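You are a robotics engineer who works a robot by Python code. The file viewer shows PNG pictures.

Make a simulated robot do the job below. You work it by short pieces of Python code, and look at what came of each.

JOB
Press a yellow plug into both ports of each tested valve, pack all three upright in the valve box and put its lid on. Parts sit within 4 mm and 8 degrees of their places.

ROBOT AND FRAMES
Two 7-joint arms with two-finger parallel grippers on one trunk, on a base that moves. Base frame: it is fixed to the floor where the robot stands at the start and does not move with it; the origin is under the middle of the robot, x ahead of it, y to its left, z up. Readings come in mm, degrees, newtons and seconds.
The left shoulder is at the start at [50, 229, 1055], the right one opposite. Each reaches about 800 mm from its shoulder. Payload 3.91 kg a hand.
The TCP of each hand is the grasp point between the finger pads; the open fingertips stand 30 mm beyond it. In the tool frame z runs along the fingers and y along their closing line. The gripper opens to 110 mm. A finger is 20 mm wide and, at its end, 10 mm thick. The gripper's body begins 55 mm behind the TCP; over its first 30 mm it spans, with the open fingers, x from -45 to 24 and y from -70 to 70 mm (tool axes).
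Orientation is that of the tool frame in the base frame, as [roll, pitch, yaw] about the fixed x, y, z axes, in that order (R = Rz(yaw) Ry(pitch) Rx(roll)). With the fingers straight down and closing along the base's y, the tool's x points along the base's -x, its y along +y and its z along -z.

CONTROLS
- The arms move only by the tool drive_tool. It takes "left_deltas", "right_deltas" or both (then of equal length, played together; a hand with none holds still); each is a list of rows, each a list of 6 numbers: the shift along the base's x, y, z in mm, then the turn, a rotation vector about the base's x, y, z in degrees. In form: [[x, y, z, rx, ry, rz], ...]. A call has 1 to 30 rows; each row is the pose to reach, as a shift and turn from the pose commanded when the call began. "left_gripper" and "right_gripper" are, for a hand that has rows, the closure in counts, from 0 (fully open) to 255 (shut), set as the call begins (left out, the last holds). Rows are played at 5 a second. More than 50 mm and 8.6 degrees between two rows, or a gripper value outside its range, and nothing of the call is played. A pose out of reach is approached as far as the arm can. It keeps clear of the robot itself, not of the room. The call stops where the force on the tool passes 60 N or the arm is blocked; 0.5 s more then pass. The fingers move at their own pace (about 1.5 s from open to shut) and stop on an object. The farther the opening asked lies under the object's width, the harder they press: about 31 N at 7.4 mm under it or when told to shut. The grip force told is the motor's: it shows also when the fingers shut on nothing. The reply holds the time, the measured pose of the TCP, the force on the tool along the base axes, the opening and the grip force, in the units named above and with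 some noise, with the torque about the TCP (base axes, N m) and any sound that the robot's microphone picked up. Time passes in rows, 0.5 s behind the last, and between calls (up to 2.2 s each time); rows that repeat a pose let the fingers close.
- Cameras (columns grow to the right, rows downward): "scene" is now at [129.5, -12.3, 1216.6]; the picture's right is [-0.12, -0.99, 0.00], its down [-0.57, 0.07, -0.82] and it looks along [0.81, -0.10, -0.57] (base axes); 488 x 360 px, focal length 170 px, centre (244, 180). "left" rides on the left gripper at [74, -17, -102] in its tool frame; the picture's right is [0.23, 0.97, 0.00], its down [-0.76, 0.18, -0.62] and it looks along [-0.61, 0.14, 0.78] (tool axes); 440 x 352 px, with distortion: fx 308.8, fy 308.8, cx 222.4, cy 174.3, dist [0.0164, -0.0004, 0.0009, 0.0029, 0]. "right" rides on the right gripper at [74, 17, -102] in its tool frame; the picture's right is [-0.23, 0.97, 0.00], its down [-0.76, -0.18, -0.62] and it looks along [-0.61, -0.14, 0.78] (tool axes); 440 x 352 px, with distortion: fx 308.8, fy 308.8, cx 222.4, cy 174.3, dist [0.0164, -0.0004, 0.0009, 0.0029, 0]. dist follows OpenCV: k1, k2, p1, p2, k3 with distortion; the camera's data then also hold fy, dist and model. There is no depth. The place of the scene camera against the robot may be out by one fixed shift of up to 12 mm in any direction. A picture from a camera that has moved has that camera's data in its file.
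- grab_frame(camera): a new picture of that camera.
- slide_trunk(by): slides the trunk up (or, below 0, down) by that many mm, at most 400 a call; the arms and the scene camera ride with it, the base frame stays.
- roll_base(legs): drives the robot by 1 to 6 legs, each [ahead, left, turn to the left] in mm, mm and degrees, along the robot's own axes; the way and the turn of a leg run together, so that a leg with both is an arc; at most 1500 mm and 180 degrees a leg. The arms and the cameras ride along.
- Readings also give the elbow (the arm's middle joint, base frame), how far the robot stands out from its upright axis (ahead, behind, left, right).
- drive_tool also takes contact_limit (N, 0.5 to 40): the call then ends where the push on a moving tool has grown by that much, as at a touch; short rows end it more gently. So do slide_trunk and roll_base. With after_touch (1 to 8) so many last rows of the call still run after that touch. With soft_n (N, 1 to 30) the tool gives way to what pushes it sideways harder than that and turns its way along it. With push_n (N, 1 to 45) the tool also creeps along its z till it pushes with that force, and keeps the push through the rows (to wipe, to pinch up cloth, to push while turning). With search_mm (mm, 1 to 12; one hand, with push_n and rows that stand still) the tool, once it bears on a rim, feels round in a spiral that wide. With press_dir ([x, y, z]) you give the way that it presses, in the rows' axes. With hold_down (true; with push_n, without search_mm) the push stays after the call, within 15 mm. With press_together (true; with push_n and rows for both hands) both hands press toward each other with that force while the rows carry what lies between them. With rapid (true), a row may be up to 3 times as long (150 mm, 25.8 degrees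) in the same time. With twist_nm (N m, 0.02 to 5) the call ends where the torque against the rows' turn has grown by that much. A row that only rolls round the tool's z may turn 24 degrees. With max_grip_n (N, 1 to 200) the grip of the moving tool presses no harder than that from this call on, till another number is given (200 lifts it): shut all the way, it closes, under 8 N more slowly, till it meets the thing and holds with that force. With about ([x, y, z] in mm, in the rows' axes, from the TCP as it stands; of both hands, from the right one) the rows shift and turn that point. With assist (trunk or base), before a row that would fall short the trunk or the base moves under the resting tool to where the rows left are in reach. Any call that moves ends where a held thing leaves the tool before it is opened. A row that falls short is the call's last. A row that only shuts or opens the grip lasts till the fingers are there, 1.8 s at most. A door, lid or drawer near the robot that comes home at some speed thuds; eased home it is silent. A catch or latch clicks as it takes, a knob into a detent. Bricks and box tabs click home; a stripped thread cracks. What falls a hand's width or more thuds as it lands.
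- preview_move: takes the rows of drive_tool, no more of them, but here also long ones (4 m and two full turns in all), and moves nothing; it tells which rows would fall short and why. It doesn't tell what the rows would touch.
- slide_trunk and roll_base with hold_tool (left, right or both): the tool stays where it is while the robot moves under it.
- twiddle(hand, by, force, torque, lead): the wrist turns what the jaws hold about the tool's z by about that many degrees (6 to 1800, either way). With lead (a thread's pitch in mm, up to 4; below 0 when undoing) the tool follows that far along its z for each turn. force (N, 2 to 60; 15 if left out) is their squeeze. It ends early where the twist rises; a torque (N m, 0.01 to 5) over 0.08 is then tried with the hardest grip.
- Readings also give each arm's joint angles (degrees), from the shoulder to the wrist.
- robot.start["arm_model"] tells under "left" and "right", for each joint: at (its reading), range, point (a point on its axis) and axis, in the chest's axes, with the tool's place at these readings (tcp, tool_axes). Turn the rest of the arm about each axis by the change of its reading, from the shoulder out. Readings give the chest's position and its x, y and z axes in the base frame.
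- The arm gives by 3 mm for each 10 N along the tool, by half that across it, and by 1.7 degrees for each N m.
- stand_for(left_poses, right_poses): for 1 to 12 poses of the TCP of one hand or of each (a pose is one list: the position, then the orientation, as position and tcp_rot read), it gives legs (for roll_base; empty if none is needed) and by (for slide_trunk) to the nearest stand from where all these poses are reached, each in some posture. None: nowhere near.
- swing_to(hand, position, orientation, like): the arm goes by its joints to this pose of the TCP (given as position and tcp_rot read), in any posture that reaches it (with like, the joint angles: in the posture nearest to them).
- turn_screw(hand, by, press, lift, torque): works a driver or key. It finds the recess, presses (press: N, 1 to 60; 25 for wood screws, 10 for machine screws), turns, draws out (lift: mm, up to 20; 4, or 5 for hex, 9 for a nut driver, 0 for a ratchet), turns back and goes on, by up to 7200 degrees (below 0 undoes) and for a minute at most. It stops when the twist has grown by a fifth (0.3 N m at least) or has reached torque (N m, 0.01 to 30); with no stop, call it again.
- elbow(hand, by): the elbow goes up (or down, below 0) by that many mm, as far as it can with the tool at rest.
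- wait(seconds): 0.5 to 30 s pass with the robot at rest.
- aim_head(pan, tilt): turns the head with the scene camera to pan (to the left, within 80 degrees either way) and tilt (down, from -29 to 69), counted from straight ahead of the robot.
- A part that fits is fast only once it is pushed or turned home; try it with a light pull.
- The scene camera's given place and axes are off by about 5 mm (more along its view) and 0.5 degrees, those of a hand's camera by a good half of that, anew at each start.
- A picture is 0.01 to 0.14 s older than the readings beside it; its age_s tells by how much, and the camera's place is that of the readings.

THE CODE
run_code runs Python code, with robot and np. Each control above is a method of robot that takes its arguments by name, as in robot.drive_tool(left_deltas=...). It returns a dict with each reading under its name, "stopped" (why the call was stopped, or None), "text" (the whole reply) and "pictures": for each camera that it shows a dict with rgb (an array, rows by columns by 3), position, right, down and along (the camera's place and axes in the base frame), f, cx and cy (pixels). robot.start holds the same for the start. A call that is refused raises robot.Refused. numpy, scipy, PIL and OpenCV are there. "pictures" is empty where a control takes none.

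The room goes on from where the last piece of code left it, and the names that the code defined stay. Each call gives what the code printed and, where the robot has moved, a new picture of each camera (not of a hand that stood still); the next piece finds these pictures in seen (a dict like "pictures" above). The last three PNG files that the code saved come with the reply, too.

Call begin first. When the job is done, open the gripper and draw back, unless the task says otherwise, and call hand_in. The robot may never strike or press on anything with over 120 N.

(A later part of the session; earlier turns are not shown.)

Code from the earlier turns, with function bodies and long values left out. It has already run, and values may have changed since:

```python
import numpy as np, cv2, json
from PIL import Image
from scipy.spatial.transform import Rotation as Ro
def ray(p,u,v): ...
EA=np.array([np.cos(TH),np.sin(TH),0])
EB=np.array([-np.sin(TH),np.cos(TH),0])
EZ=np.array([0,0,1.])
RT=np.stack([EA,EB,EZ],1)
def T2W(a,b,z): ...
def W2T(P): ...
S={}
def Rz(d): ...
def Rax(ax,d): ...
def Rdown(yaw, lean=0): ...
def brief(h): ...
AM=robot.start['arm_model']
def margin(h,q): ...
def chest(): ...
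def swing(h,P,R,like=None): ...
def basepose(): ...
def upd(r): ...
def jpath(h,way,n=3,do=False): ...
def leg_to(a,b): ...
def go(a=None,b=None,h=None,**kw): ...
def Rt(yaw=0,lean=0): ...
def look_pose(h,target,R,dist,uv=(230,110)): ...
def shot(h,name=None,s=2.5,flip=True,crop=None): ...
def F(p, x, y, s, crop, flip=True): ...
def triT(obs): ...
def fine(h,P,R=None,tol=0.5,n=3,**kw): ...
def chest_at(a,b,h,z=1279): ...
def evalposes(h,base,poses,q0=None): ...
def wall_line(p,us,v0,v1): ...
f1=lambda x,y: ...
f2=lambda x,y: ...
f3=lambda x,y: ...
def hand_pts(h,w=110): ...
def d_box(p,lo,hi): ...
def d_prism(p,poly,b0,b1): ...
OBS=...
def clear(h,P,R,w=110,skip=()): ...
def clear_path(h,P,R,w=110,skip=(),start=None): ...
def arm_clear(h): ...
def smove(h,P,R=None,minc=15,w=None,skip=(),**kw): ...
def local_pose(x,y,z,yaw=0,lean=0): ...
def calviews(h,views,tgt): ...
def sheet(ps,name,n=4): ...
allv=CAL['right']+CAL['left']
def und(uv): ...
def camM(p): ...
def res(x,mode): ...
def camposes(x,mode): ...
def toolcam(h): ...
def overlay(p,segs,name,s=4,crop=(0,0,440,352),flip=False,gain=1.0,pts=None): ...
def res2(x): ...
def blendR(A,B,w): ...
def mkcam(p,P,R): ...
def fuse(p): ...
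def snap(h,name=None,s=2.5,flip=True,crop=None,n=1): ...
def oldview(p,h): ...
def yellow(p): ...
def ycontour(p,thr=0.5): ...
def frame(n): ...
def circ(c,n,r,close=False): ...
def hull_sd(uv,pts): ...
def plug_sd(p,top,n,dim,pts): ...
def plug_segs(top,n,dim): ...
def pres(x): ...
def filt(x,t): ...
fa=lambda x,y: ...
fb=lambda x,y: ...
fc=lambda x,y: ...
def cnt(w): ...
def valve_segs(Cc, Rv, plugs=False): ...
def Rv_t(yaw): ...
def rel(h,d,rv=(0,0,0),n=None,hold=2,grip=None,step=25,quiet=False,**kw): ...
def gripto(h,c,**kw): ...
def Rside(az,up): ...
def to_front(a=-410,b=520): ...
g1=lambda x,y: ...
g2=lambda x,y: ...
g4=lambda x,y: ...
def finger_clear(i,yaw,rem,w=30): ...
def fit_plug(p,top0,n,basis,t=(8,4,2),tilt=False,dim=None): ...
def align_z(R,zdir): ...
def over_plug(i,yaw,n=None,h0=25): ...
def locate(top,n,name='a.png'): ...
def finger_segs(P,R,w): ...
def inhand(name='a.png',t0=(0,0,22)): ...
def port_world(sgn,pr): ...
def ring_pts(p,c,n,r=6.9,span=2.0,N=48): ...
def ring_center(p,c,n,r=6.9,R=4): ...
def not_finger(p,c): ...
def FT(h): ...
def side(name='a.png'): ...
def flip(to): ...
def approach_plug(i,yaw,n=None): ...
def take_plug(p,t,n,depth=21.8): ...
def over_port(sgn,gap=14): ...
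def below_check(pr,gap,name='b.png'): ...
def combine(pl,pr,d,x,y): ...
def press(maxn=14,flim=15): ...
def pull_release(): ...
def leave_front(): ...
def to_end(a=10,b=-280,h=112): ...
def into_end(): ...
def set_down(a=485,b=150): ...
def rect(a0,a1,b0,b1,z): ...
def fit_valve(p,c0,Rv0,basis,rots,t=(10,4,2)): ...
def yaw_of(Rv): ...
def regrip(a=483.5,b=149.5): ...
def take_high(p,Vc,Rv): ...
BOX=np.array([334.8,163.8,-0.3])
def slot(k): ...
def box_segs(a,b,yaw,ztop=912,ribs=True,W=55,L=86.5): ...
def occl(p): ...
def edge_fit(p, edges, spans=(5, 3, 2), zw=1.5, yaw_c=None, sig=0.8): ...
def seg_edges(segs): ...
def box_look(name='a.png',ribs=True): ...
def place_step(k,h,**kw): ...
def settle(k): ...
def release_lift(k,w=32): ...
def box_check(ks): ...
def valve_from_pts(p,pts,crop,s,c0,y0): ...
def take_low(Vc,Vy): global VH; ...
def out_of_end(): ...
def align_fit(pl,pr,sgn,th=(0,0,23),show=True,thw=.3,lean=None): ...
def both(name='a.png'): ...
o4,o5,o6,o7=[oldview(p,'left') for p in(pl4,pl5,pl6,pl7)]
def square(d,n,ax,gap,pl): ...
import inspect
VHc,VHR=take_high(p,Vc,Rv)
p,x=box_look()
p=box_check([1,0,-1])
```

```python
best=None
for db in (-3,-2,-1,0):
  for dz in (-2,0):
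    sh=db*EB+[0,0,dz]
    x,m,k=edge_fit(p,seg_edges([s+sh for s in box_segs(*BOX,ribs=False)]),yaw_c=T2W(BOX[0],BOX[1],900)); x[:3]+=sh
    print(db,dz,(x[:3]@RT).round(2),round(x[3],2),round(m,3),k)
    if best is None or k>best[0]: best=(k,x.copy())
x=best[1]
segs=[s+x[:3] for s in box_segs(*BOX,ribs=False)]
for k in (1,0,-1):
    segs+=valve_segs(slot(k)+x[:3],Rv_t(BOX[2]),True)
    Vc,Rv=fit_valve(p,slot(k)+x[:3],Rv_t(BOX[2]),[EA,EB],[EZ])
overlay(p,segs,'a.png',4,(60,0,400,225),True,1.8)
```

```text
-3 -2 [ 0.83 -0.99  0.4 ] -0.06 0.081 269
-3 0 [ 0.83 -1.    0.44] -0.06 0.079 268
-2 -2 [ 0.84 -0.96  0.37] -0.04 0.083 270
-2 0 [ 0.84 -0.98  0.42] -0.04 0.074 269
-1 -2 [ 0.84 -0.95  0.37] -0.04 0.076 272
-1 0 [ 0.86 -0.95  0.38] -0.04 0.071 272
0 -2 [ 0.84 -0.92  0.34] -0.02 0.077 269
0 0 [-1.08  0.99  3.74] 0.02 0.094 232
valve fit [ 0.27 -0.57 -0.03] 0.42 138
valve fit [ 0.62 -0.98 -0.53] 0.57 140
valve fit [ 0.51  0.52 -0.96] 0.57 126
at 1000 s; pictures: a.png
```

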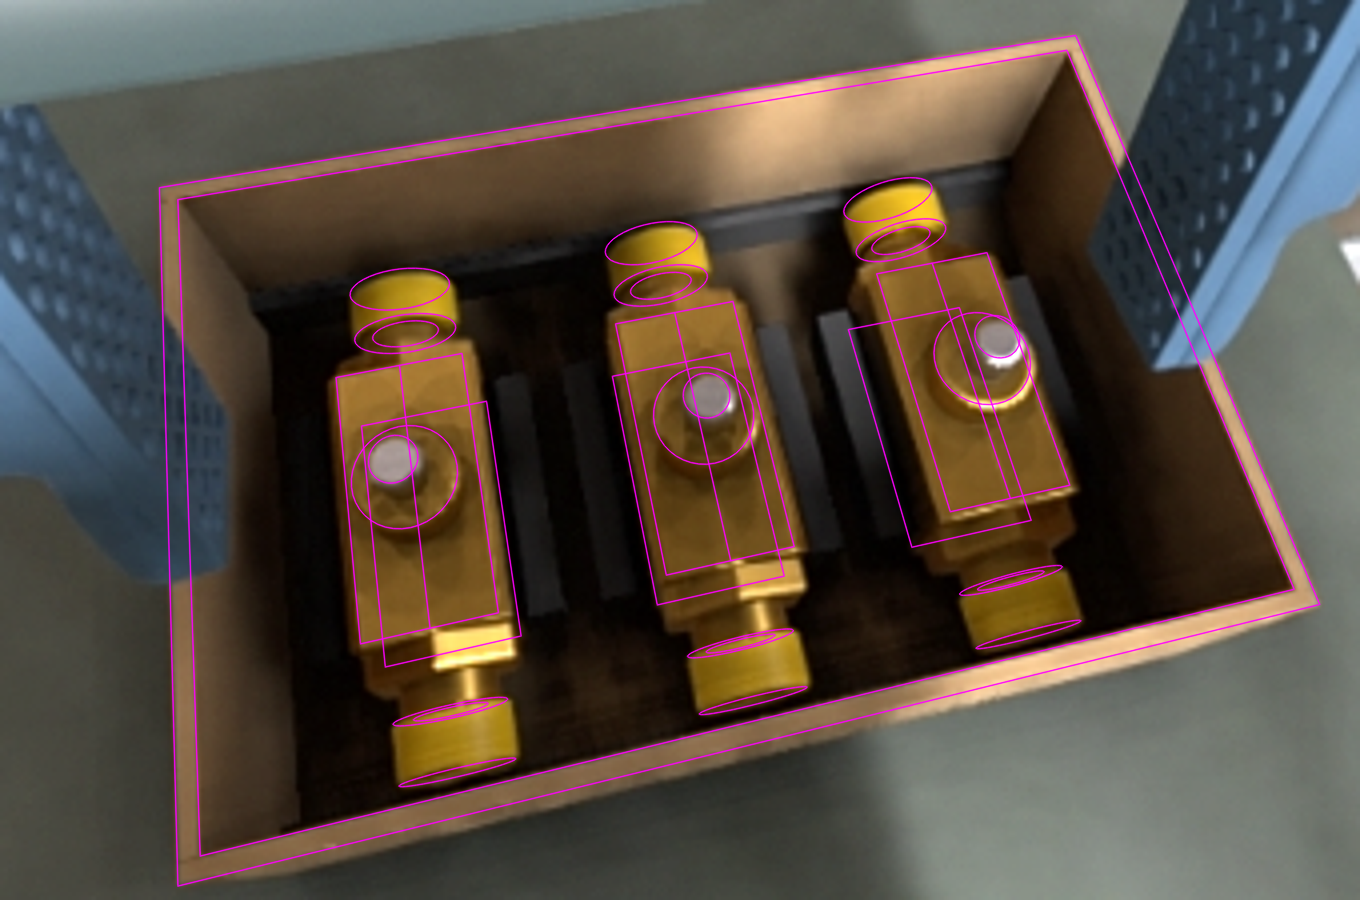

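```python
L=[]
for k,v in list(globals().items()):
    if isinstance(v,dict) and 'rgb' in v and 'position' in v:
        L.append(k); print(k,W2T(v['position']).round(0),(np.array(v['along'])@RT).round(2),v['rgb'].shape)
    elif isinstance(v,(list,dict)) and len(v) and len(v)<60:
        it=v.values() if isinstance(v,dict) else v
        if all(isinstance(u,dict) and 'rgb' in u for u in it): print('GROUP',k,len(v),[tuple(W2T(u['position']).round(0)) for u in it][:12])
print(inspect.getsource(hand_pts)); print(AM['right']['range'],AM['left']['range'])
import re
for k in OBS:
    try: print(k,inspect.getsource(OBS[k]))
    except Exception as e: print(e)
```

```text
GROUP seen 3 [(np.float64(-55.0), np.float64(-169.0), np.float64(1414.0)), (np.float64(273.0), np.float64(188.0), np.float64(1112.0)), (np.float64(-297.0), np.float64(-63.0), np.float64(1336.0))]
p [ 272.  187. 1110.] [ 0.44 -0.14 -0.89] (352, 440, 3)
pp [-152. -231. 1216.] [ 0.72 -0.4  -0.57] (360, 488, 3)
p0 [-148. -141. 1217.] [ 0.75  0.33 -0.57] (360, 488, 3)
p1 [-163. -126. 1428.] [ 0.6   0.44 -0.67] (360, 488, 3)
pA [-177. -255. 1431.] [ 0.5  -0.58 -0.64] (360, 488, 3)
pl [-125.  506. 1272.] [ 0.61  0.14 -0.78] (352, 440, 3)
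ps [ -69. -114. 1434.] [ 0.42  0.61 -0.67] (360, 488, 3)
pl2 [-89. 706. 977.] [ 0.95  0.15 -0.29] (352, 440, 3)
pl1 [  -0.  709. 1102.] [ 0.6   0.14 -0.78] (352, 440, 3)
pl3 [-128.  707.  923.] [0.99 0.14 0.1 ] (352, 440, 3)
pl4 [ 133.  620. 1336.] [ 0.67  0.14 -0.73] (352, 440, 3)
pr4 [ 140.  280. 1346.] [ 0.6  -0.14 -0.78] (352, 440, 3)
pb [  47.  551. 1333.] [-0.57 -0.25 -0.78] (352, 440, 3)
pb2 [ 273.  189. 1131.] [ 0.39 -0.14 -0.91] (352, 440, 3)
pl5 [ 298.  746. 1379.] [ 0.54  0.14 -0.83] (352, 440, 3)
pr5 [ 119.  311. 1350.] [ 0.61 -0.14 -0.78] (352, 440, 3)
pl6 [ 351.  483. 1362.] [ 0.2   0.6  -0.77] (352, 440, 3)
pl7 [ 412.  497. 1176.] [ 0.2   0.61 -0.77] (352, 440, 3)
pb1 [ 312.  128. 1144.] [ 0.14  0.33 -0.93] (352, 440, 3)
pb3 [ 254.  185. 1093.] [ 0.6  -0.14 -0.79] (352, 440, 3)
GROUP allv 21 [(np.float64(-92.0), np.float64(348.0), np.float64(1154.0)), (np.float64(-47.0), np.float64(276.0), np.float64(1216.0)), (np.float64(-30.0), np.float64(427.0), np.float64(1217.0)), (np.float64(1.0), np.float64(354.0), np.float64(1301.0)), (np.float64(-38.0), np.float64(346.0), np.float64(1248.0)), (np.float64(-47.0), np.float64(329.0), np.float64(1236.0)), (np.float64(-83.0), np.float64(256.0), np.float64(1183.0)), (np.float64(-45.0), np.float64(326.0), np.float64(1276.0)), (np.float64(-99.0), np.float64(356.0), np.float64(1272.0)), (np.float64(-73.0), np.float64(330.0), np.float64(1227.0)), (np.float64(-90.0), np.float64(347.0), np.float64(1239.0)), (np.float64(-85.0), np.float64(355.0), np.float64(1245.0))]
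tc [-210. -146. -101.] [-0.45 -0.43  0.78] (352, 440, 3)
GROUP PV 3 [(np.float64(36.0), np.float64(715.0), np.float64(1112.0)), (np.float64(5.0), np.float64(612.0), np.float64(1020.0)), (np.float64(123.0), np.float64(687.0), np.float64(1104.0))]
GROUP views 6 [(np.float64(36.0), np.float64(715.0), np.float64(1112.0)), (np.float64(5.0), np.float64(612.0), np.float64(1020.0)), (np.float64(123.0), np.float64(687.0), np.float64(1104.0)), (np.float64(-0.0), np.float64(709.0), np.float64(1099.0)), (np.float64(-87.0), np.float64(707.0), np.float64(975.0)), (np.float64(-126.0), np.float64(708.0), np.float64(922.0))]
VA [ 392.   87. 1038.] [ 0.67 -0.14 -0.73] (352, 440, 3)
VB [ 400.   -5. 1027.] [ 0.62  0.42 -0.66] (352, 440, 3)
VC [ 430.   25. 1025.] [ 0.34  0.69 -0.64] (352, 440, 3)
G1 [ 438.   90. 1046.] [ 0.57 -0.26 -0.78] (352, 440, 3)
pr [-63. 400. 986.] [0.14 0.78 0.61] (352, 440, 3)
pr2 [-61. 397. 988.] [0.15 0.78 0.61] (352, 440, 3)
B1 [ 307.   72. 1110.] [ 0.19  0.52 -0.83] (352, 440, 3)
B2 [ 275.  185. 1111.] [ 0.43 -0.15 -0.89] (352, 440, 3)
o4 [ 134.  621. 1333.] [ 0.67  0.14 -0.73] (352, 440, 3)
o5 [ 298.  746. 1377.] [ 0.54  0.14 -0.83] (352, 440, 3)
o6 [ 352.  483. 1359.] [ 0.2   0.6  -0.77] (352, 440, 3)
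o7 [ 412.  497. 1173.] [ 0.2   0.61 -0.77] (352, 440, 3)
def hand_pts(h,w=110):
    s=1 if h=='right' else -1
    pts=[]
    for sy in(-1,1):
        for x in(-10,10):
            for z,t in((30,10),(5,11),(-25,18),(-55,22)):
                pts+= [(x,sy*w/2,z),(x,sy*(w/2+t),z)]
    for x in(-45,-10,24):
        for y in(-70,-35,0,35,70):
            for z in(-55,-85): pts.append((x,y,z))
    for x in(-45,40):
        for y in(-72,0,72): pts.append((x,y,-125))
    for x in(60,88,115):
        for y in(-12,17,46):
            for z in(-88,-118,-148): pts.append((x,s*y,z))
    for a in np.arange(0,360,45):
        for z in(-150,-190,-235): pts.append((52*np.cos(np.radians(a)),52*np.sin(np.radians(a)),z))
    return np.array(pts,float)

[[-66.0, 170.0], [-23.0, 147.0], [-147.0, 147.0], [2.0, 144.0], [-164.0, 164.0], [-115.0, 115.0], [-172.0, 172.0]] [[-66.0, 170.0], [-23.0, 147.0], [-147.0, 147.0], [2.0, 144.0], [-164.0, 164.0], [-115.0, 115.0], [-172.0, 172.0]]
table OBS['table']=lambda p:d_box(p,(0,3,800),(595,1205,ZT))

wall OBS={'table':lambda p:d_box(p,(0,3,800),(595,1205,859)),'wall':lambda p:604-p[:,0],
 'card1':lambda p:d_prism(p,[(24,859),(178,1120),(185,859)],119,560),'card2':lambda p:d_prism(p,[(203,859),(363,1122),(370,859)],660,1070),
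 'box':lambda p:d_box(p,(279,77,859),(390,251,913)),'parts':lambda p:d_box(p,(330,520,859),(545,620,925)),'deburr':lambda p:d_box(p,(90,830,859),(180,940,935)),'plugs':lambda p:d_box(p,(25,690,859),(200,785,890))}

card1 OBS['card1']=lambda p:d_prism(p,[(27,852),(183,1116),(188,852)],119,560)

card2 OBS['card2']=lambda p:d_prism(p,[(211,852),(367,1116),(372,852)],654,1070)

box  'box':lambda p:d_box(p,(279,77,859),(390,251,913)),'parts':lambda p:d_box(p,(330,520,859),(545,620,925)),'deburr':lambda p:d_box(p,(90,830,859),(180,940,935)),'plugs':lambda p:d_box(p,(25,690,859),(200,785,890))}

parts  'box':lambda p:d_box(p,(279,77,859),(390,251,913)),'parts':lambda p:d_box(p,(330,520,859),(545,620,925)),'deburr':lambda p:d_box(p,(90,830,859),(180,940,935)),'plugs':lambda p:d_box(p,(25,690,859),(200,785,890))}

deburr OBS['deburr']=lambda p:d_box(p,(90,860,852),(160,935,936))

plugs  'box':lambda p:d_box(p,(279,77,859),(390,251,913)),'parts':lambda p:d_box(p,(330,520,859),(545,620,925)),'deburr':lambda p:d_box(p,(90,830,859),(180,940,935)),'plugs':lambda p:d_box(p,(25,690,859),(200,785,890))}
at 1000 s; pictures: none, as the robot has not moved
```

```python
def fl(p,s=2.5,g=1.3):
    a=np.clip(p['rgb'][::-1,::-1].astype(float)*g,0,255).astype(np.uint8); return np.array(Image.fromarray(a).resize((int(a.shape[1]*s),int(a.shape[0]*s)),Image.BICUBIC))
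Image.fromarray(np.hstack([fl(o5,2),fl(o6,2)])).save('a.png')
Image.fromarray(fl(o7,3)).save('b.png')
Image.fromarray(np.hstack([fl(allv[0],2,1),fl(allv[1],2,1)])).save('c.png')
```

```text
at 1000 s; pictures: a.png, b.png, c.png
```

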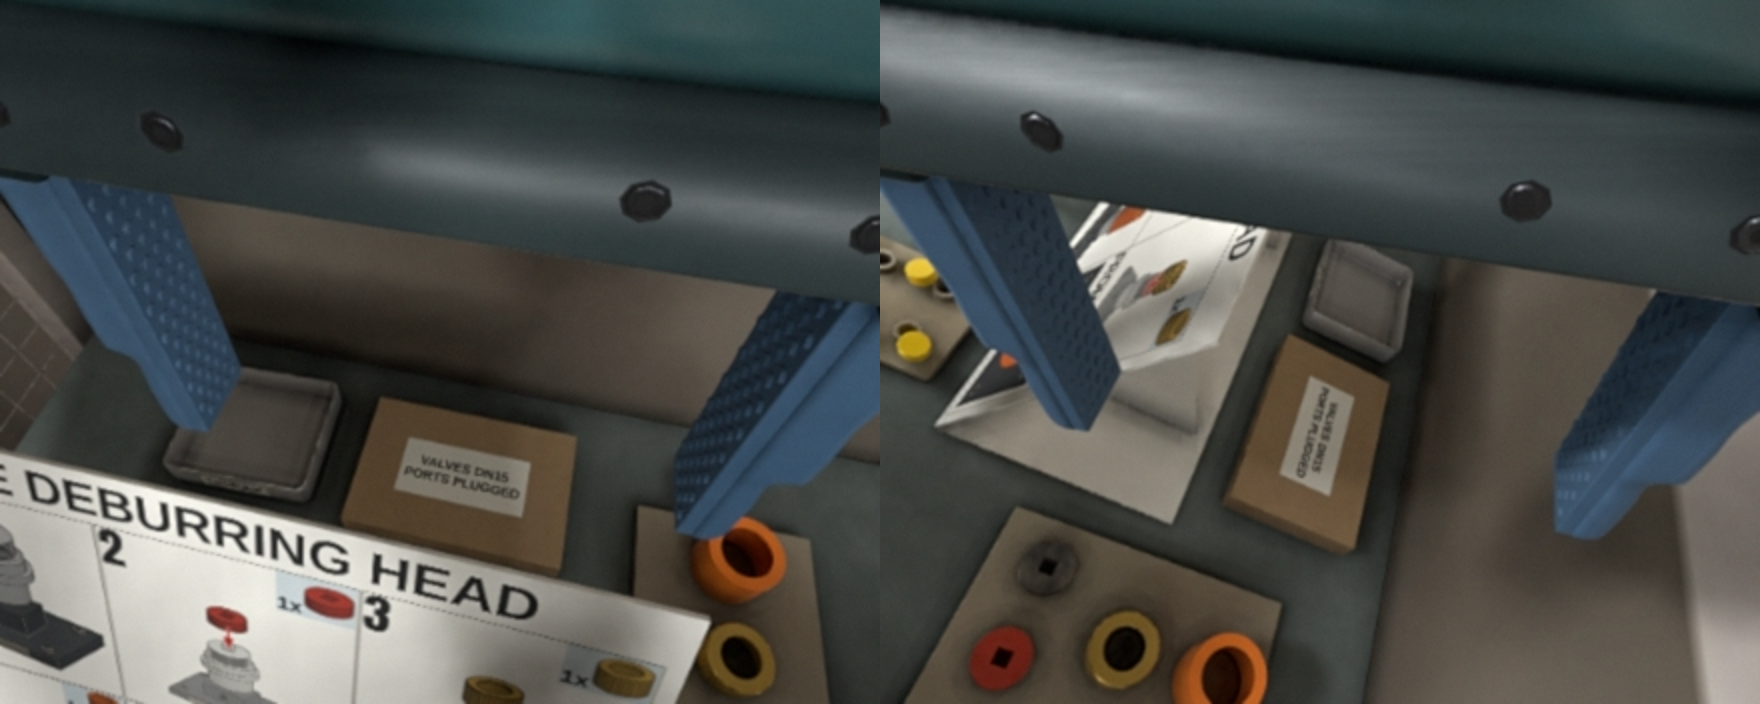

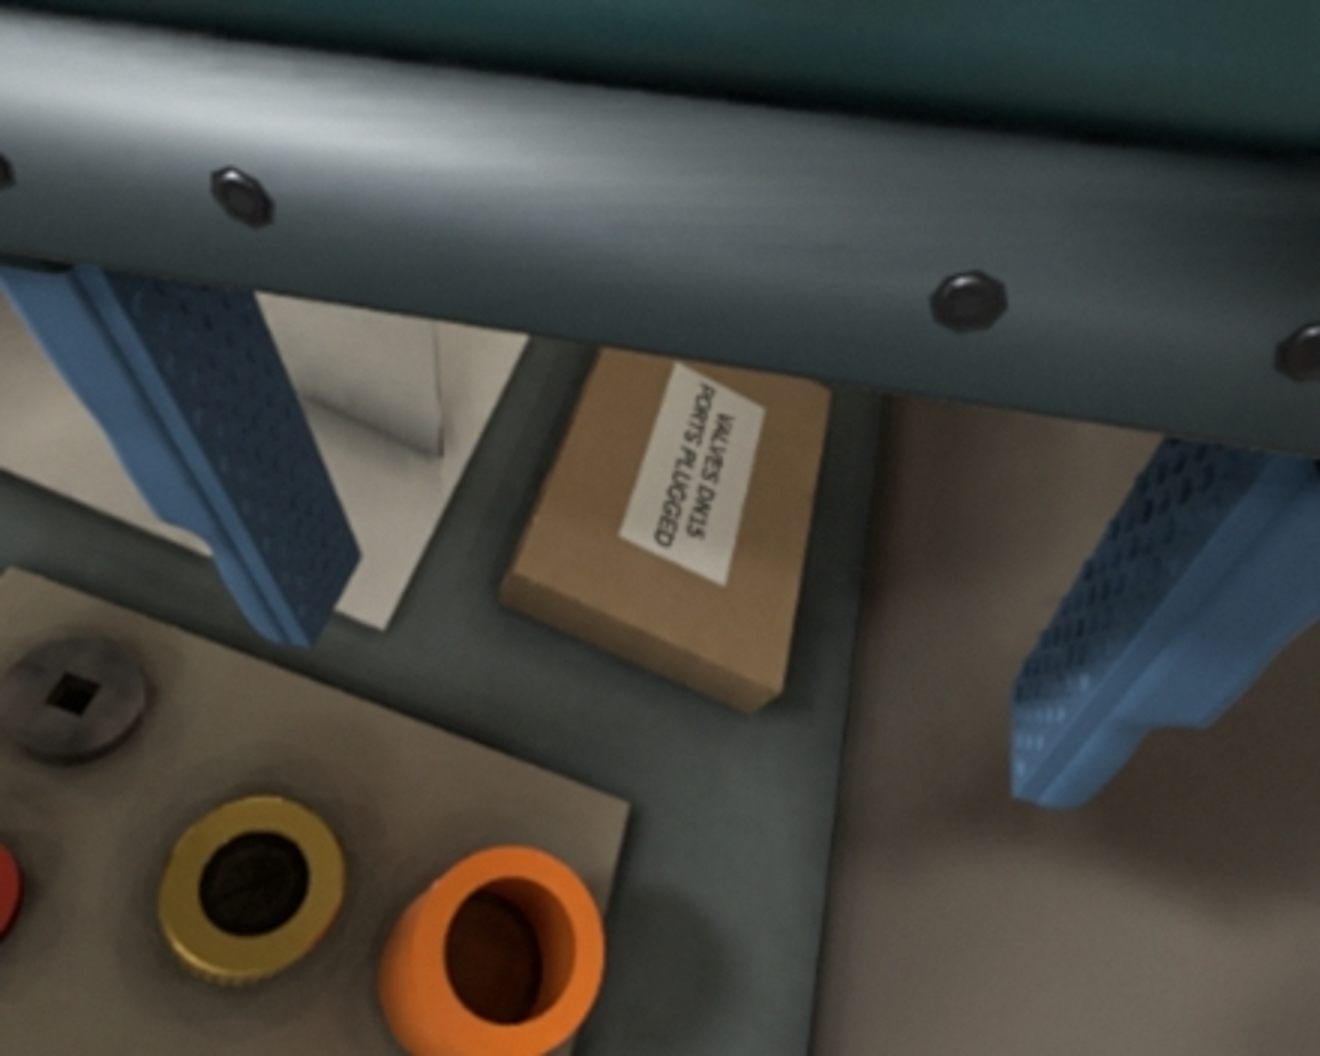

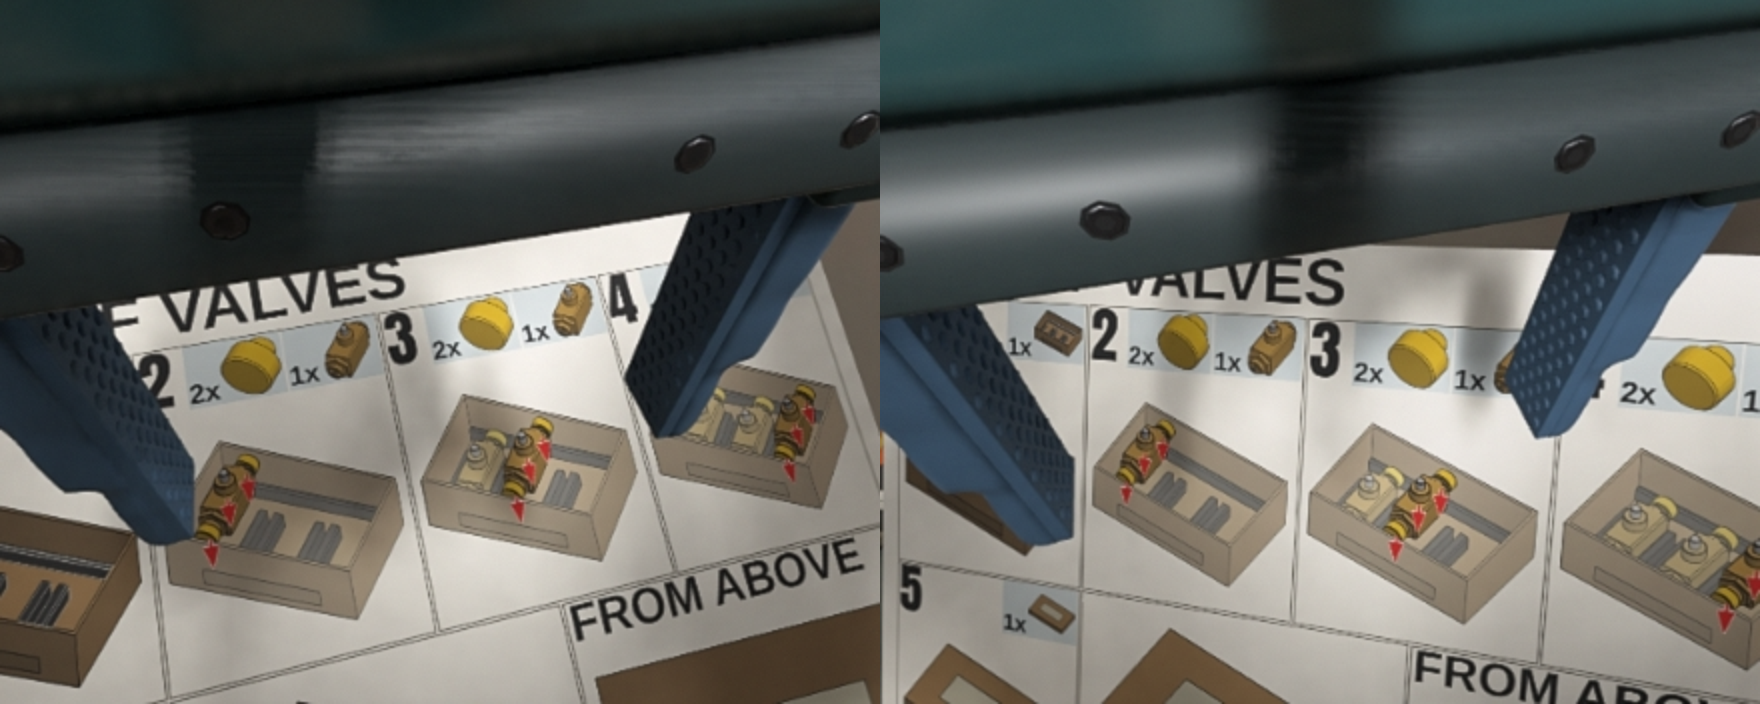

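```python
smove('right',T2W(420,170,1010),Rt(0,0),grip=cnt(30),w=110,quiet=True)
smove('right',T2W(475,150,960),Rt(0,0),w=30,quiet=True)
smove('right',T2W(475,150,892),Rt(0,0),minc=4,quiet=True,hold=3)
print(W2T(S['right_position']),FT('right'))
for i in range(12):
    rel('right',[0,0,-1.5],quiet=True,hold=3); print(W2T(S['right_position']).round(1),FT('right'))
    if FT('right')[2]>8: break
for i in range(8):
    rel('right',-1.5*EA,quiet=True,hold=3); f=FT('right'); print(W2T(S['right_position']).round(1),f,round(np.hypot(*f[:2])/max(f[2],.1),2))
rel('right',[0,0,30])
```

```text
clear (49.6, 'card1') arm (41.8, 'wall') [71.3, 108.4, -87.3, 108.0, -88.8, 74.1, -68.2]
   clear (63.2, 'box') arm (39.4, 'wall') [67.9, 110.3, -96.1, 100.9, -87.3, 62.4, -78.2]
   clear (10.0, 'table') arm (42.7, 'wall') [64.0, 103.5, -105.0, 95.2, -86.5, 49.1, -78.8]
[476.45 148.91 891.6 ] [ 0.1 -0.2 -0.1]
[476.8 148.7 889.4] [-0.5 -0.7  0.4]
[476.1 148.  887.9] [-0.7  1.1 -0.7]
[475.8 148.3 887. ] [-0.2  0.3  0.2]
[475.7 147.3 886.8] [ 0.8  0.1 -0.3]
[474.6 147.1 885. ] [ 0.   0.6 -0.2]
[475.5 147.6 883.2] [0.1 0.3 0. ]
[474.4 148.6 881.3] [ 0.3 -0.2 -0.4]
[474.3 149.2 879.4] [ 0.  -0.2  1.3]
[474.3 149.2 879.4] [0.4 0.3 2.7]
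[474.3 149.2 879.3] [ 1.1 -0.5  7.5]
[474.3 149.2 879.3] [-0.1  1.3  8.7]
[474.2 149.1 879.3] [ 1.4  2.3 12.2] 0.22
[474.2 149.1 879.3] [ 6.3  2.5 13.2] 0.51
[474.1 149.  879.4] [ 7.8  3.1 12.9] 0.65
[474.  149.  879.4] [ 9.7  3.1 13.6] 0.75
[473.8 148.  879.6] [10.6  2.7 12.2] 0.9
[473.  147.3 879.6] [11.6  3.  12.9] 0.93
[472.6 147.3 879.6] [11.9  0.6 14.8] 0.81
[470.6 148.1 880.7] [ 9.8  1.5 12.3] 0.81
right T [463.  146.  904.9] W [801.3 -79.5 904.9] rpy [179.8, -0.1, 149.4] F [0.8, 0.0, 0.2] w 30.7 g 0.1 elbT [ 503.  -86. 1282.]
at 1022 s; pictures: scene, right
```

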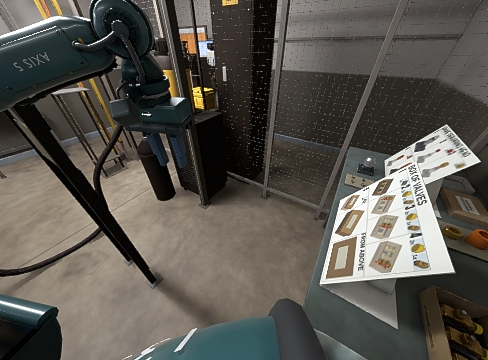

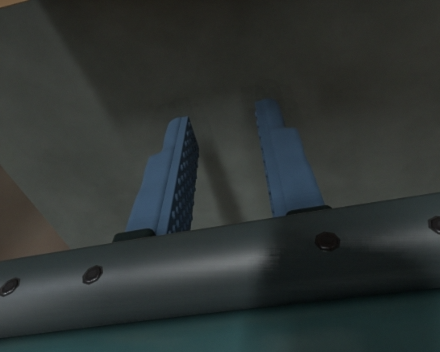

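```python
R=Rax(EA,0)@Rt(0,0) if False else None
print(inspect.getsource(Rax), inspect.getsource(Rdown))
R=Ro.from_rotvec(EA*np.radians(18)).as_matrix()@Rt(0,0); print((RT.T@R).round(2))
sy=1 if (R[:,1]@EB)>0 else -1
tipT=lambda P,R,s,w=110:W2T(P+R@np.array([0,s*w/2,30]))
P=T2W(490,-10,842)-R@np.array([0,-sy*55,30]); print(W2T(P),tipT(P,R,-sy),tipT(P,R,sy),clear('right',P,R))
smove('right',T2W(480,100,960),Rt(0,0),grip=0,w=110,quiet=True,minc=5)
smove('right',P+[0,0,50],R,minc=10)
smove('right',P,R,minc=5,hold=3); p=snap('right')
```

```text
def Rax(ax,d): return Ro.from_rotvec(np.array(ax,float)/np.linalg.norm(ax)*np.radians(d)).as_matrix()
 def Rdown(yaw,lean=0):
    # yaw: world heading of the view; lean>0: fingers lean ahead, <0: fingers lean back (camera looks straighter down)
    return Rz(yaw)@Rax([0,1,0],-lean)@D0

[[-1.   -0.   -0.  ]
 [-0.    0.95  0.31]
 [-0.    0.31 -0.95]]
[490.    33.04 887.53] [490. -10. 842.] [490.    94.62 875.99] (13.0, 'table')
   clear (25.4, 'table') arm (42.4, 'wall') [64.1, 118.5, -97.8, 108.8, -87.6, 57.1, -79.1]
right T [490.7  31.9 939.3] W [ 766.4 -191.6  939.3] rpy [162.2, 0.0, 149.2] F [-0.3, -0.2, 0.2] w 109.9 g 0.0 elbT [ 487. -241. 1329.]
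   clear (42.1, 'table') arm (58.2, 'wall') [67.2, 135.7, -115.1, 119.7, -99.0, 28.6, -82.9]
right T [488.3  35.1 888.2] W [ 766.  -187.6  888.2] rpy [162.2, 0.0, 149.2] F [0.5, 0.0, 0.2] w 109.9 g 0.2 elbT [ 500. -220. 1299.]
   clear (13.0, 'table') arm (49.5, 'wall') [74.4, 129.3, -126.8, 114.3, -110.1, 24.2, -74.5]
at 1026 s; pictures: scene, right
```

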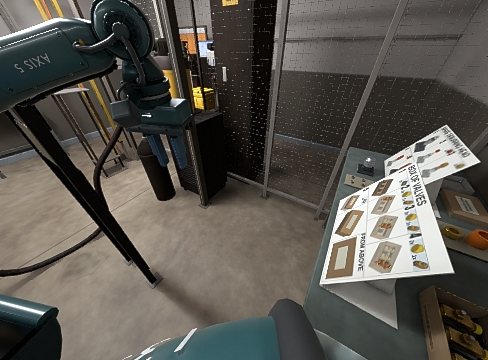

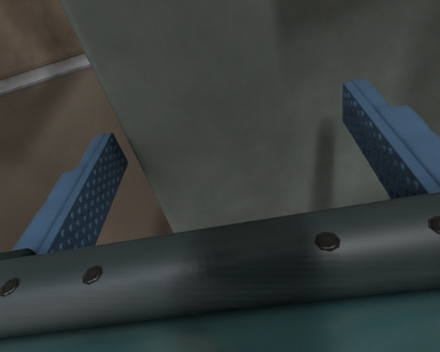

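```python
rel('right',[0,0,-4],quiet=True)
for i in range(16):
    rel('right',1.5*EB,quiet=True,hold=3); print(W2T(S['right_position']).round(1),FT('right'))
    if FT('right')[1]<-7: break
for i in range(12):
    rel('right',-1.3*EA,quiet=True,hold=4); f=FT('right'); print(W2T(S['right_position']).round(1),f,round(np.hypot(f[0],f[2])/max(-f[1],.1),2))
rel('right',-15*EB); rel('right',[0,0,50])
```

```text
[489.   36.8 884.9] [ 0.  -0.4  0.1]
[489.3  37.9 882.4] [ 0.1 -0.5  0.3]
[489.3  38.2 882.2] [-1.3 -2.7 -1. ]
[489.6  38.2 882.2] [-1.3 -5.3 -2. ]
[489.4  38.4 882.1] [-0.3 -6.3  1.3]
[488.9  39.6 882.8] [-3.4 -8.5  1.6]
[488.7  39.6 882.7] [ 0.4 -8.6  2.9] 0.34
[488.5  39.6 882.7] [ 0.9 -8.5  3.5] 0.43
[488.2  39.7 882.7] [ 3.  -8.8  2.6] 0.45
[488.6  40.4 882.1] [ 4.8 -8.6  0. ] 0.56
[488.2  40.5 882. ] [ 6.2 -8.3  3.5] 0.86
[487.2  40.2 881.1] [ 7.5 -8.9  3.3] 0.92
[485.8  38.  881.6] [ 7.7 -8.7  0.4] 0.89
[484.9  39.9 880.4] [ 7.3 -7.7  0.1] 0.95
[482.2  40.  882.4] [ 6.9 -8.2  0.5] 0.84
[480.8  39.  882.8] [ 7.5 -8.3  0.2] 0.9
[480.7  39.4 881.1] [ 7.4 -8.1 -0.4] 0.91
[478.5  39.4 883. ] [ 7.  -8.9  0. ] 0.79
right T [473.1  30.3 883.3] W [ 750.5 -184.   883.3] rpy [161.9, 0.0, 148.9] F [-0.7, 0.6, 0.2] w 109.8 g 0.0 elbT [ 499. -227. 1286.]
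right T [471.9  30.6 934. ] W [ 749.6 -183.1  934. ] rpy [161.9, 0.0, 148.9] F [-0.7, 0.1, -0.9] w 109.8 g 0.1 elbT [ 492. -241. 1327.]
at 1047 s; pictures: scene, right
```

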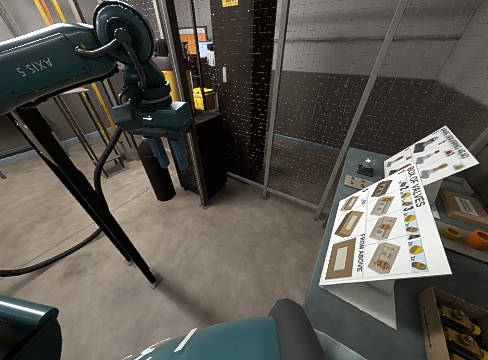

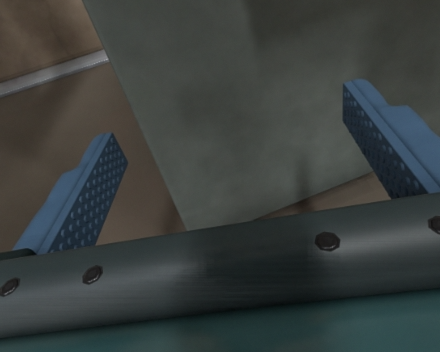

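```python
smove('right',T2W(450,120,1010),Rt(10,0),quiet=True)
smove('right',T2W(390,170,1030),Rt(20,0),quiet=True)
out_of_end()
def Rh(head,phi,roll=0):
    # head: heading of the fingers in table frame, phi: dip below horizontal, roll>0 raises the far (+a) finger
    R=Rt(head,90-phi); ax=np.cos(np.radians(head))*EA+np.sin(np.radians(head))*EB
    return Rax(ax,-roll)@R
R=Rh(75,55,10); print((RT.T@R).round(2))
def poseA(c,R,w=110):  # c: world place of the near finger's low pad corner
    return c-R@np.array([-10,w/2,29.])
ps_=[('tip',poseA(T2W(446,697,877),Rh(75,55)),Rh(75,55)),('tip2',poseA(T2W(470,712,877),Rh(75,55)),Rh(75,55)),('end',poseA(T2W(430,697,868),Rh(90,55),25),Rh(90,55)),('lift',poseA(T2W(450,680,1150),Rh(90,55),25),Rh(90,55)),('look',T2W(480,680,1050),Rh(90,80))]
for base in [(-250,480,60),(-250,400,75),(-260,480,75),(-260,400,90),(-250,560,45),(-230,600,30)]:
    print(base); evalposes('right',base,ps_)
```

```text
clear (42.5, 'table') arm (44.8, 'wall') [62.7, 118.9, -87.1, 113.3, -85.8, 65.4, -84.2]
  off by [-0.7 -3.2 -0.7]
   clear (75.4, 'box') arm (43.5, 'wall') [61.9, 108.4, -77.2, 113.2, -87.8, 74.1, -82.5]
  off by [3.9 0.6 2. ]
   clear (79.0, 'card1') arm (55.8, 'wall') [68.6, 94.7, -55.4, 104.6, -84.9, 102.5, -116.8]
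  off by [-1.6 -1.1 -5.2]
   clear (59.9, 'card1') arm (110.9, 'wall') [97.5, 74.5, -70.3, 104.5, -80.4, 115.4, -125.4]
  off by [ 3.  -2.   5.7]
   clear (80.9, 'card1') arm (197.5, 'card1') [108.1, 49.3, -81.8, 109.0, -75.7, 104.0, -117.8]
[[-0.12 -0.95  0.29]
 [-0.82  0.25  0.52]
 [-0.56 -0.17 -0.81]]
(-250, 480, 60)
   tip [ 57.  66. -87.  55. -53.  32. 129.] m 43 elb [ 272.  377. 1200.]
   tip2 [ 57.  59. -82.  41. -52.  38. 123.] m 39 elb [ 269.  412. 1183.]
   end [ 52.  66. -82.  60. -53.  36. 117.] m 55 elb [ 270.  370. 1194.]
   lift [ 86.  80. -77.  74. -72.  71. 142.] m 30 elb [ 271.  319. 1279.]
   look [ 83.  61. -87.  54. -85.  78. 142.] m 30 elb [ 283.  421. 1260.]
(-250, 400, 75)
   tip [ 50.  77. -89.  56. -40.  26. 127.] m 45 elb [ 289.  379. 1222.]
   tip2 [ 51.  70. -86.  43. -38.  33. 122.] m 41 elb [ 285.  408. 1203.]
   end [ 46.  77. -83.  62. -38.  30. 113.] m 59 elb [ 288.  375. 1218.]
   lift [ 74.  94. -68.  76. -71.  68. 144.] m 28 elb [ 284.  307. 1287.]
   look [ 79.  74. -83.  55. -85.  77. 144.] m 28 elb [ 293.  412. 1261.]
(-260, 480, 75)
   tip [ 38.  85. -85.  60. -19.  26. 106.] m 58 elb [ 279.  418. 1244.]
   tip2 [ 41.  80. -84.  49. -22.  32. 108.] m 47 elb [ 278.  440. 1224.]
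   end [ 35.  86. -83.  66. -17.  29.  94.] m 61 elb [ 278.  415. 1246.]
   lift [ 61. 107. -64.  79. -57.  64. 133.] m 39 elb [ 250.  333. 1322.]
   look [ 70.  87. -77.  64. -82.  76. 141.] m 31 elb [ 281.  424. 1271.]
(-260, 400, 90)
   tip [ 27.  91. -93.  57.  21.  27.  85.] m 54 elb [ 279.  455. 1266.]
   tip2 [ 25.  86. -87.  45.  11.  33.  94.] m 43 elb [ 277.  469. 1240.]
   end [ 26.  92. -91.  63.  19.  30.  73.] m 55 elb [ 279.  454. 1270.]
   lift [ 59. 119. -73.  76. -46.  59. 129.] m 28 elb [ 249.  337. 1354.]
   look [ 58.  98. -75.  60. -71.  70. 139.] m 33 elb [ 279.  432. 1297.]
(-250, 560, 45)
   tip [ 59.  51. -81.  46. -61.  41. 124.] m 44 elb [ 238.  400. 1175.]
   tip2 [ 61.  41. -75.  27. -61.  48. 115.] m 25 elb [ 235.  452. 1163.]
   end [ 56.  53. -79.  53. -61.  45. 113.] m 51 elb [ 234.  388. 1169.]
   lift [ 91.  66. -83.  68. -68.  72. 135.] m 37 elb [ 244.  343. 1285.]
   look [ 85.  46. -89.  47. -84.  79. 135.] m 36 elb [ 257.  446. 1259.]
(-230, 600, 30)
   tip [ 63.  31. -77.  33. -69.  48. 118.] m 31 elb [ 214.  426. 1158.]
   tip2 none 17
   end [ 62.  35. -82.  43. -64.  51. 109.] m 41 elb [ 213.  407. 1157.]
   lift [ 94.  47. -89.  59. -63.  72. 130.] m 42 elb [ 230.  357. 1297.]
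   look [ 86.  25. -90.  33. -83.  80. 128.] m 31 elb [ 234.  475. 1258.]
at 1055 s; pictures: scene, right
```

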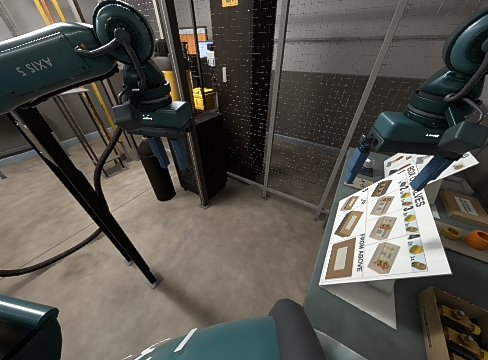

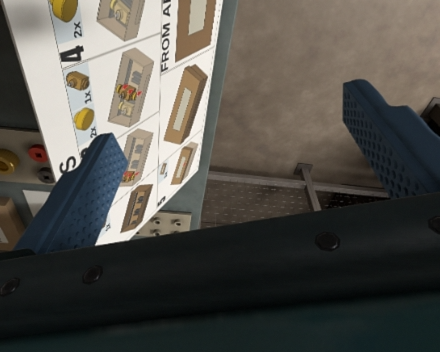

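```python
to_front(-410,440)
go(h=80)
upd(robot.aim_head(pan=-70,tilt=62))
```

```text
base [-338.7 -276.3  112.2] [-104.2, -29.6, 81.0] [457.0, 295.0, 528.0, 516.0]
base [-339.2 -276.4    2.2] [-103.2, -34.1, -28.7] [457.0, 295.0, 528.0, 516.0]
base [-395.8  451.3    1.7] [222.5, 623.3, -29.1] [458.0, 295.0, 528.0, 516.0]
base [-412.1  440.9    0.1] [199.1, 620.3, -30.8] [457.0, 295.0, 529.0, 515.0]
base [-412.3  440.7   78.7] [203.0, 623.3, 48.2] [457.0, 295.0, 529.0, 515.0]
at 1078 s; pictures: scene, right, left
```

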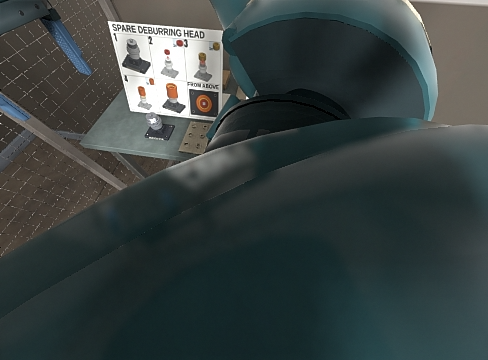

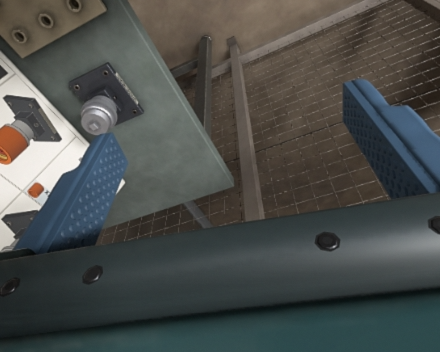

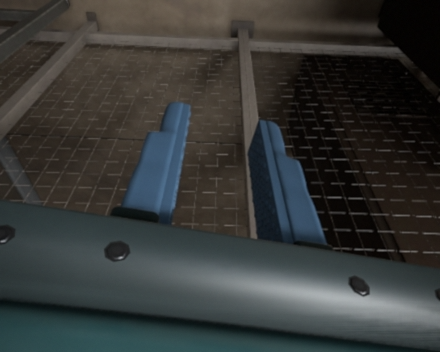

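```python
upd(robot.aim_head(pan=-35,tilt=45))
for y in (-60,-120,-175):
    smove('right',*local_pose(420,-230,1230,y,0),quiet=True)
pb=snap('right','a.png',2.5)
```

```text
clear (314.4, 'deburr') arm (186.8, 'card1') [109.4, 51.1, -86.0, 105.2, -72.9, 104.9, -63.2]
   clear (300.5, 'deburr') arm (194.9, 'card1') [113.3, 52.0, -90.2, 105.6, -70.9, 103.4, -4.2]
  off by [-3.   0.2 -0.9]
   clear (296.7, 'deburr') arm (210.5, 'card1') [118.0, 51.4, -96.4, 105.8, -68.9, 100.2, 50.2]
at 1087 s; pictures: scene, right, a.png
```

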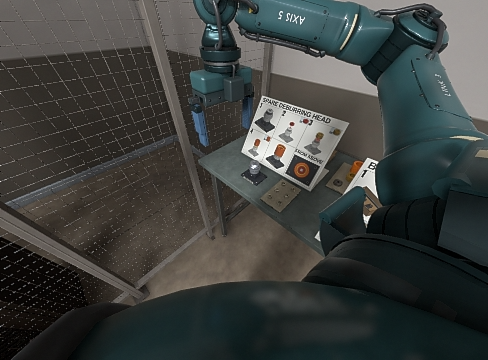

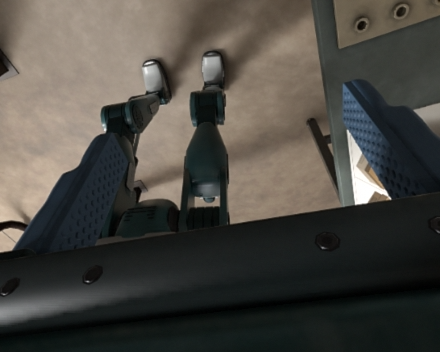

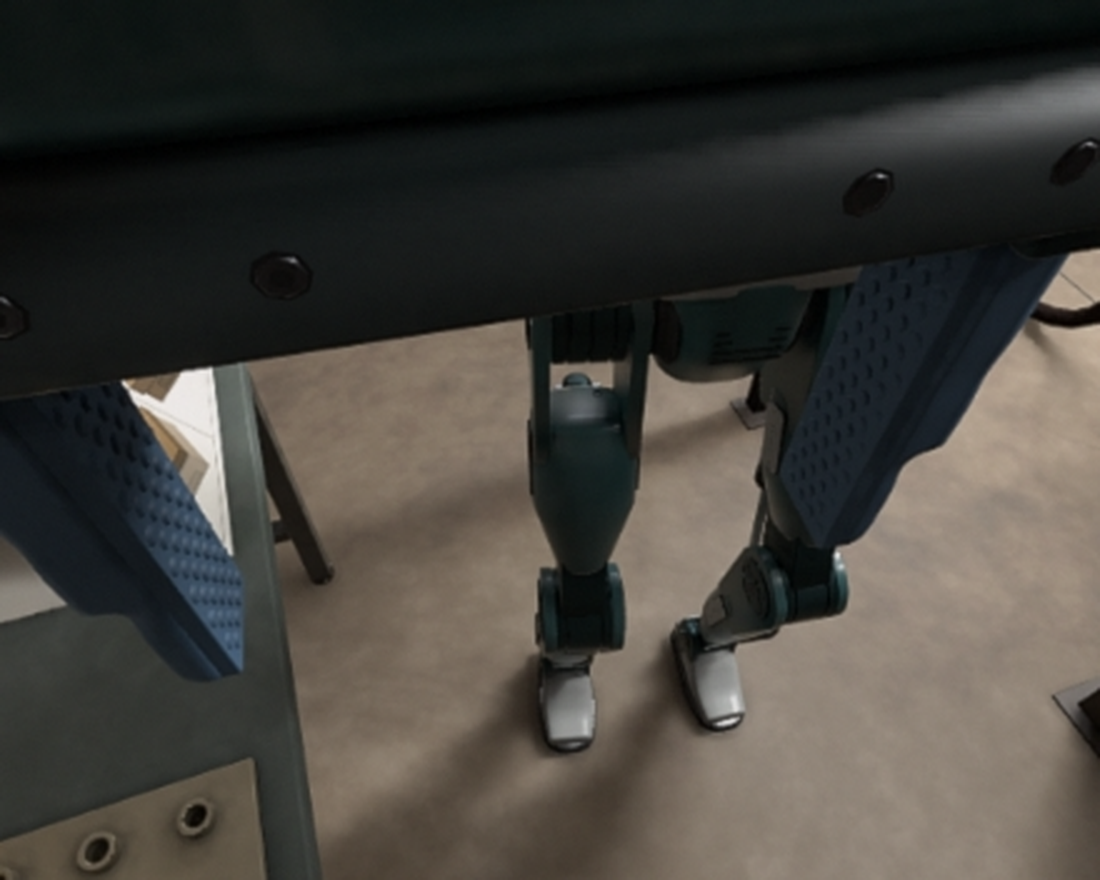

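```python
c,Rc=chest()
for xy in [(527,330),(528,440),(540,610),(537,700)]:
    o,dv=ray(*F(pb,*xy,2.5,None,True)); ol=Rc.T@(o-c*[1,1,0]); dl=Rc.T@dv
    print(xy,[ (ol+dl*(x-ol[0])/dl[0]).round(0) for x in (-50,0,60)])
for y in (-215,-250):
    smove('right',*local_pose(420,-230,1230,y,0),quiet=True)
```

```text
Traceback (most recent call last):
  File "code147", line 3, in <module>
    o,dv=ray(*F(pb,*xy,2.5,None,True)); ol=Rc.T@(o-c*[1,1,0]); dl=Rc.T@dv
              ~^^^^^^^^^^^^^^^^^^^^^^
  File "code31", line 4, in F
    w,h=crop[2]-crop[0],crop[3]-crop[1]
        ~~~~^^^
TypeError: 'NoneType' object is not subscriptable
at 1087 s; pictures: none, as the robot has not moved
```

```python
FULL=(0,0,440,352)
for xy in [(527,330),(528,440),(540,610),(537,700)]:
    o,dv=ray(*F(pb,*xy,2.5,FULL,True)); ol=Rc.T@(o-c*[1,1,0]); dl=Rc.T@dv
    print(xy,[ (ol+dl*(x-ol[0])/dl[0]).round(0) for x in (-50,0,60)])
for y in (-215,-250):
    smove('right',*local_pose(420,-230,1230,y,0),quiet=True)
```

```text
(527, 330) [array([ -50., -175.,  820.]), array([   0., -181.,  867.]), array([  60., -188.,  923.])]
(528, 440) [array([ -50., -176.,  653.]), array([  -0., -182.,  715.]), array([  60., -188.,  790.])]
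(540, 610) [array([ -50., -162.,  228.]), array([  -0., -169.,  329.]), array([  60., -178.,  451.])]
(537, 700) [array([ -50., -168., -153.]), array([   0., -174.,  -17.]), array([  60., -182.,  147.])]
   clear (298.5, 'deburr') arm (220.2, 'card1') [121.1, 51.3, -100.5, 105.2, -67.6, 98.5, 88.8]
   clear (314.7, 'deburr') arm (219.3, 'card1') [122.9, 51.1, -102.7, 105.4, -66.9, 97.3, 123.6]
at 1090 s; pictures: scene, right
```

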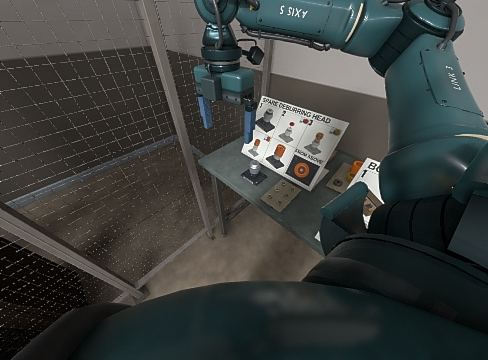

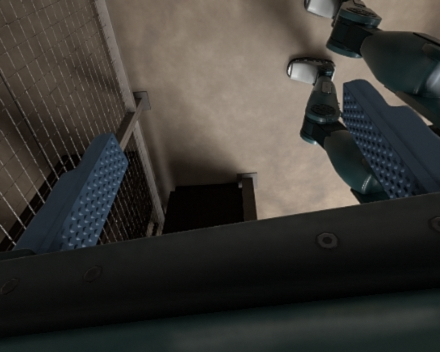

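```python
go(-300,440,contact_limit=15); go(-260,440,80,contact_limit=15)
brief('right'); print(S['right_joint angles'])
smove('right',T2W(250,760,1230),Rt(150,0),quiet=True)
smove('right',T2W(420,680,1220),Rt(105,5),quiet=True)
smove('right',T2W(480,640,1150),Rt(90,5))
L1=snap('right','a.png',3,n=3)
```

```text
base [-294.3  439.4   78.6] [304.3, 562.6, 47.9] [489.0, 295.0, 528.0, 525.0]
base [-262.7  440.7   80.1] [325.7, 547.6, 49.2] [489.0, 295.0, 529.0, 524.0]
right T [  35.5  815.8 1229.4] W [ 778.4  714.8 1229.4] rpy [179.9, 0.0, -20.7] F [-0.8, -0.6, 0.0] w 109.8 g 0.1 elbT [ 229.  586. 1372.]
[122.9, 51.0, -102.7, 105.4, -66.9, 97.3, 123.4]
   clear (113.2, 'card2') arm (168.4, 'card1') [128.1, 75.6, -107.1, 94.5, -79.1, 109.0, 129.5]
  off by [-1.4  2.2  3.2]
   clear (73.3, 'card2') arm (127.8, 'wall') [127.8, 86.1, -101.7, 70.9, -92.9, 111.2, 139.5]
right T [ 482.8  642.9 1148.7] W [1073.4  336.7 1148.7] rpy [179.8, 4.7, -120.8] F [0.5, -0.3, 0.2] w 109.8 g 0.0 elbT [ 277.  414. 1270.]
  off by [ 3.9  1.  -1.3]
   clear (39.3, 'card2') arm (65.5, 'wall') [120.3, 89.9, -104.6, 60.9, -94.6, 100.3, 140.7]
at 1102 s; pictures: scene, right, left, a.png
```

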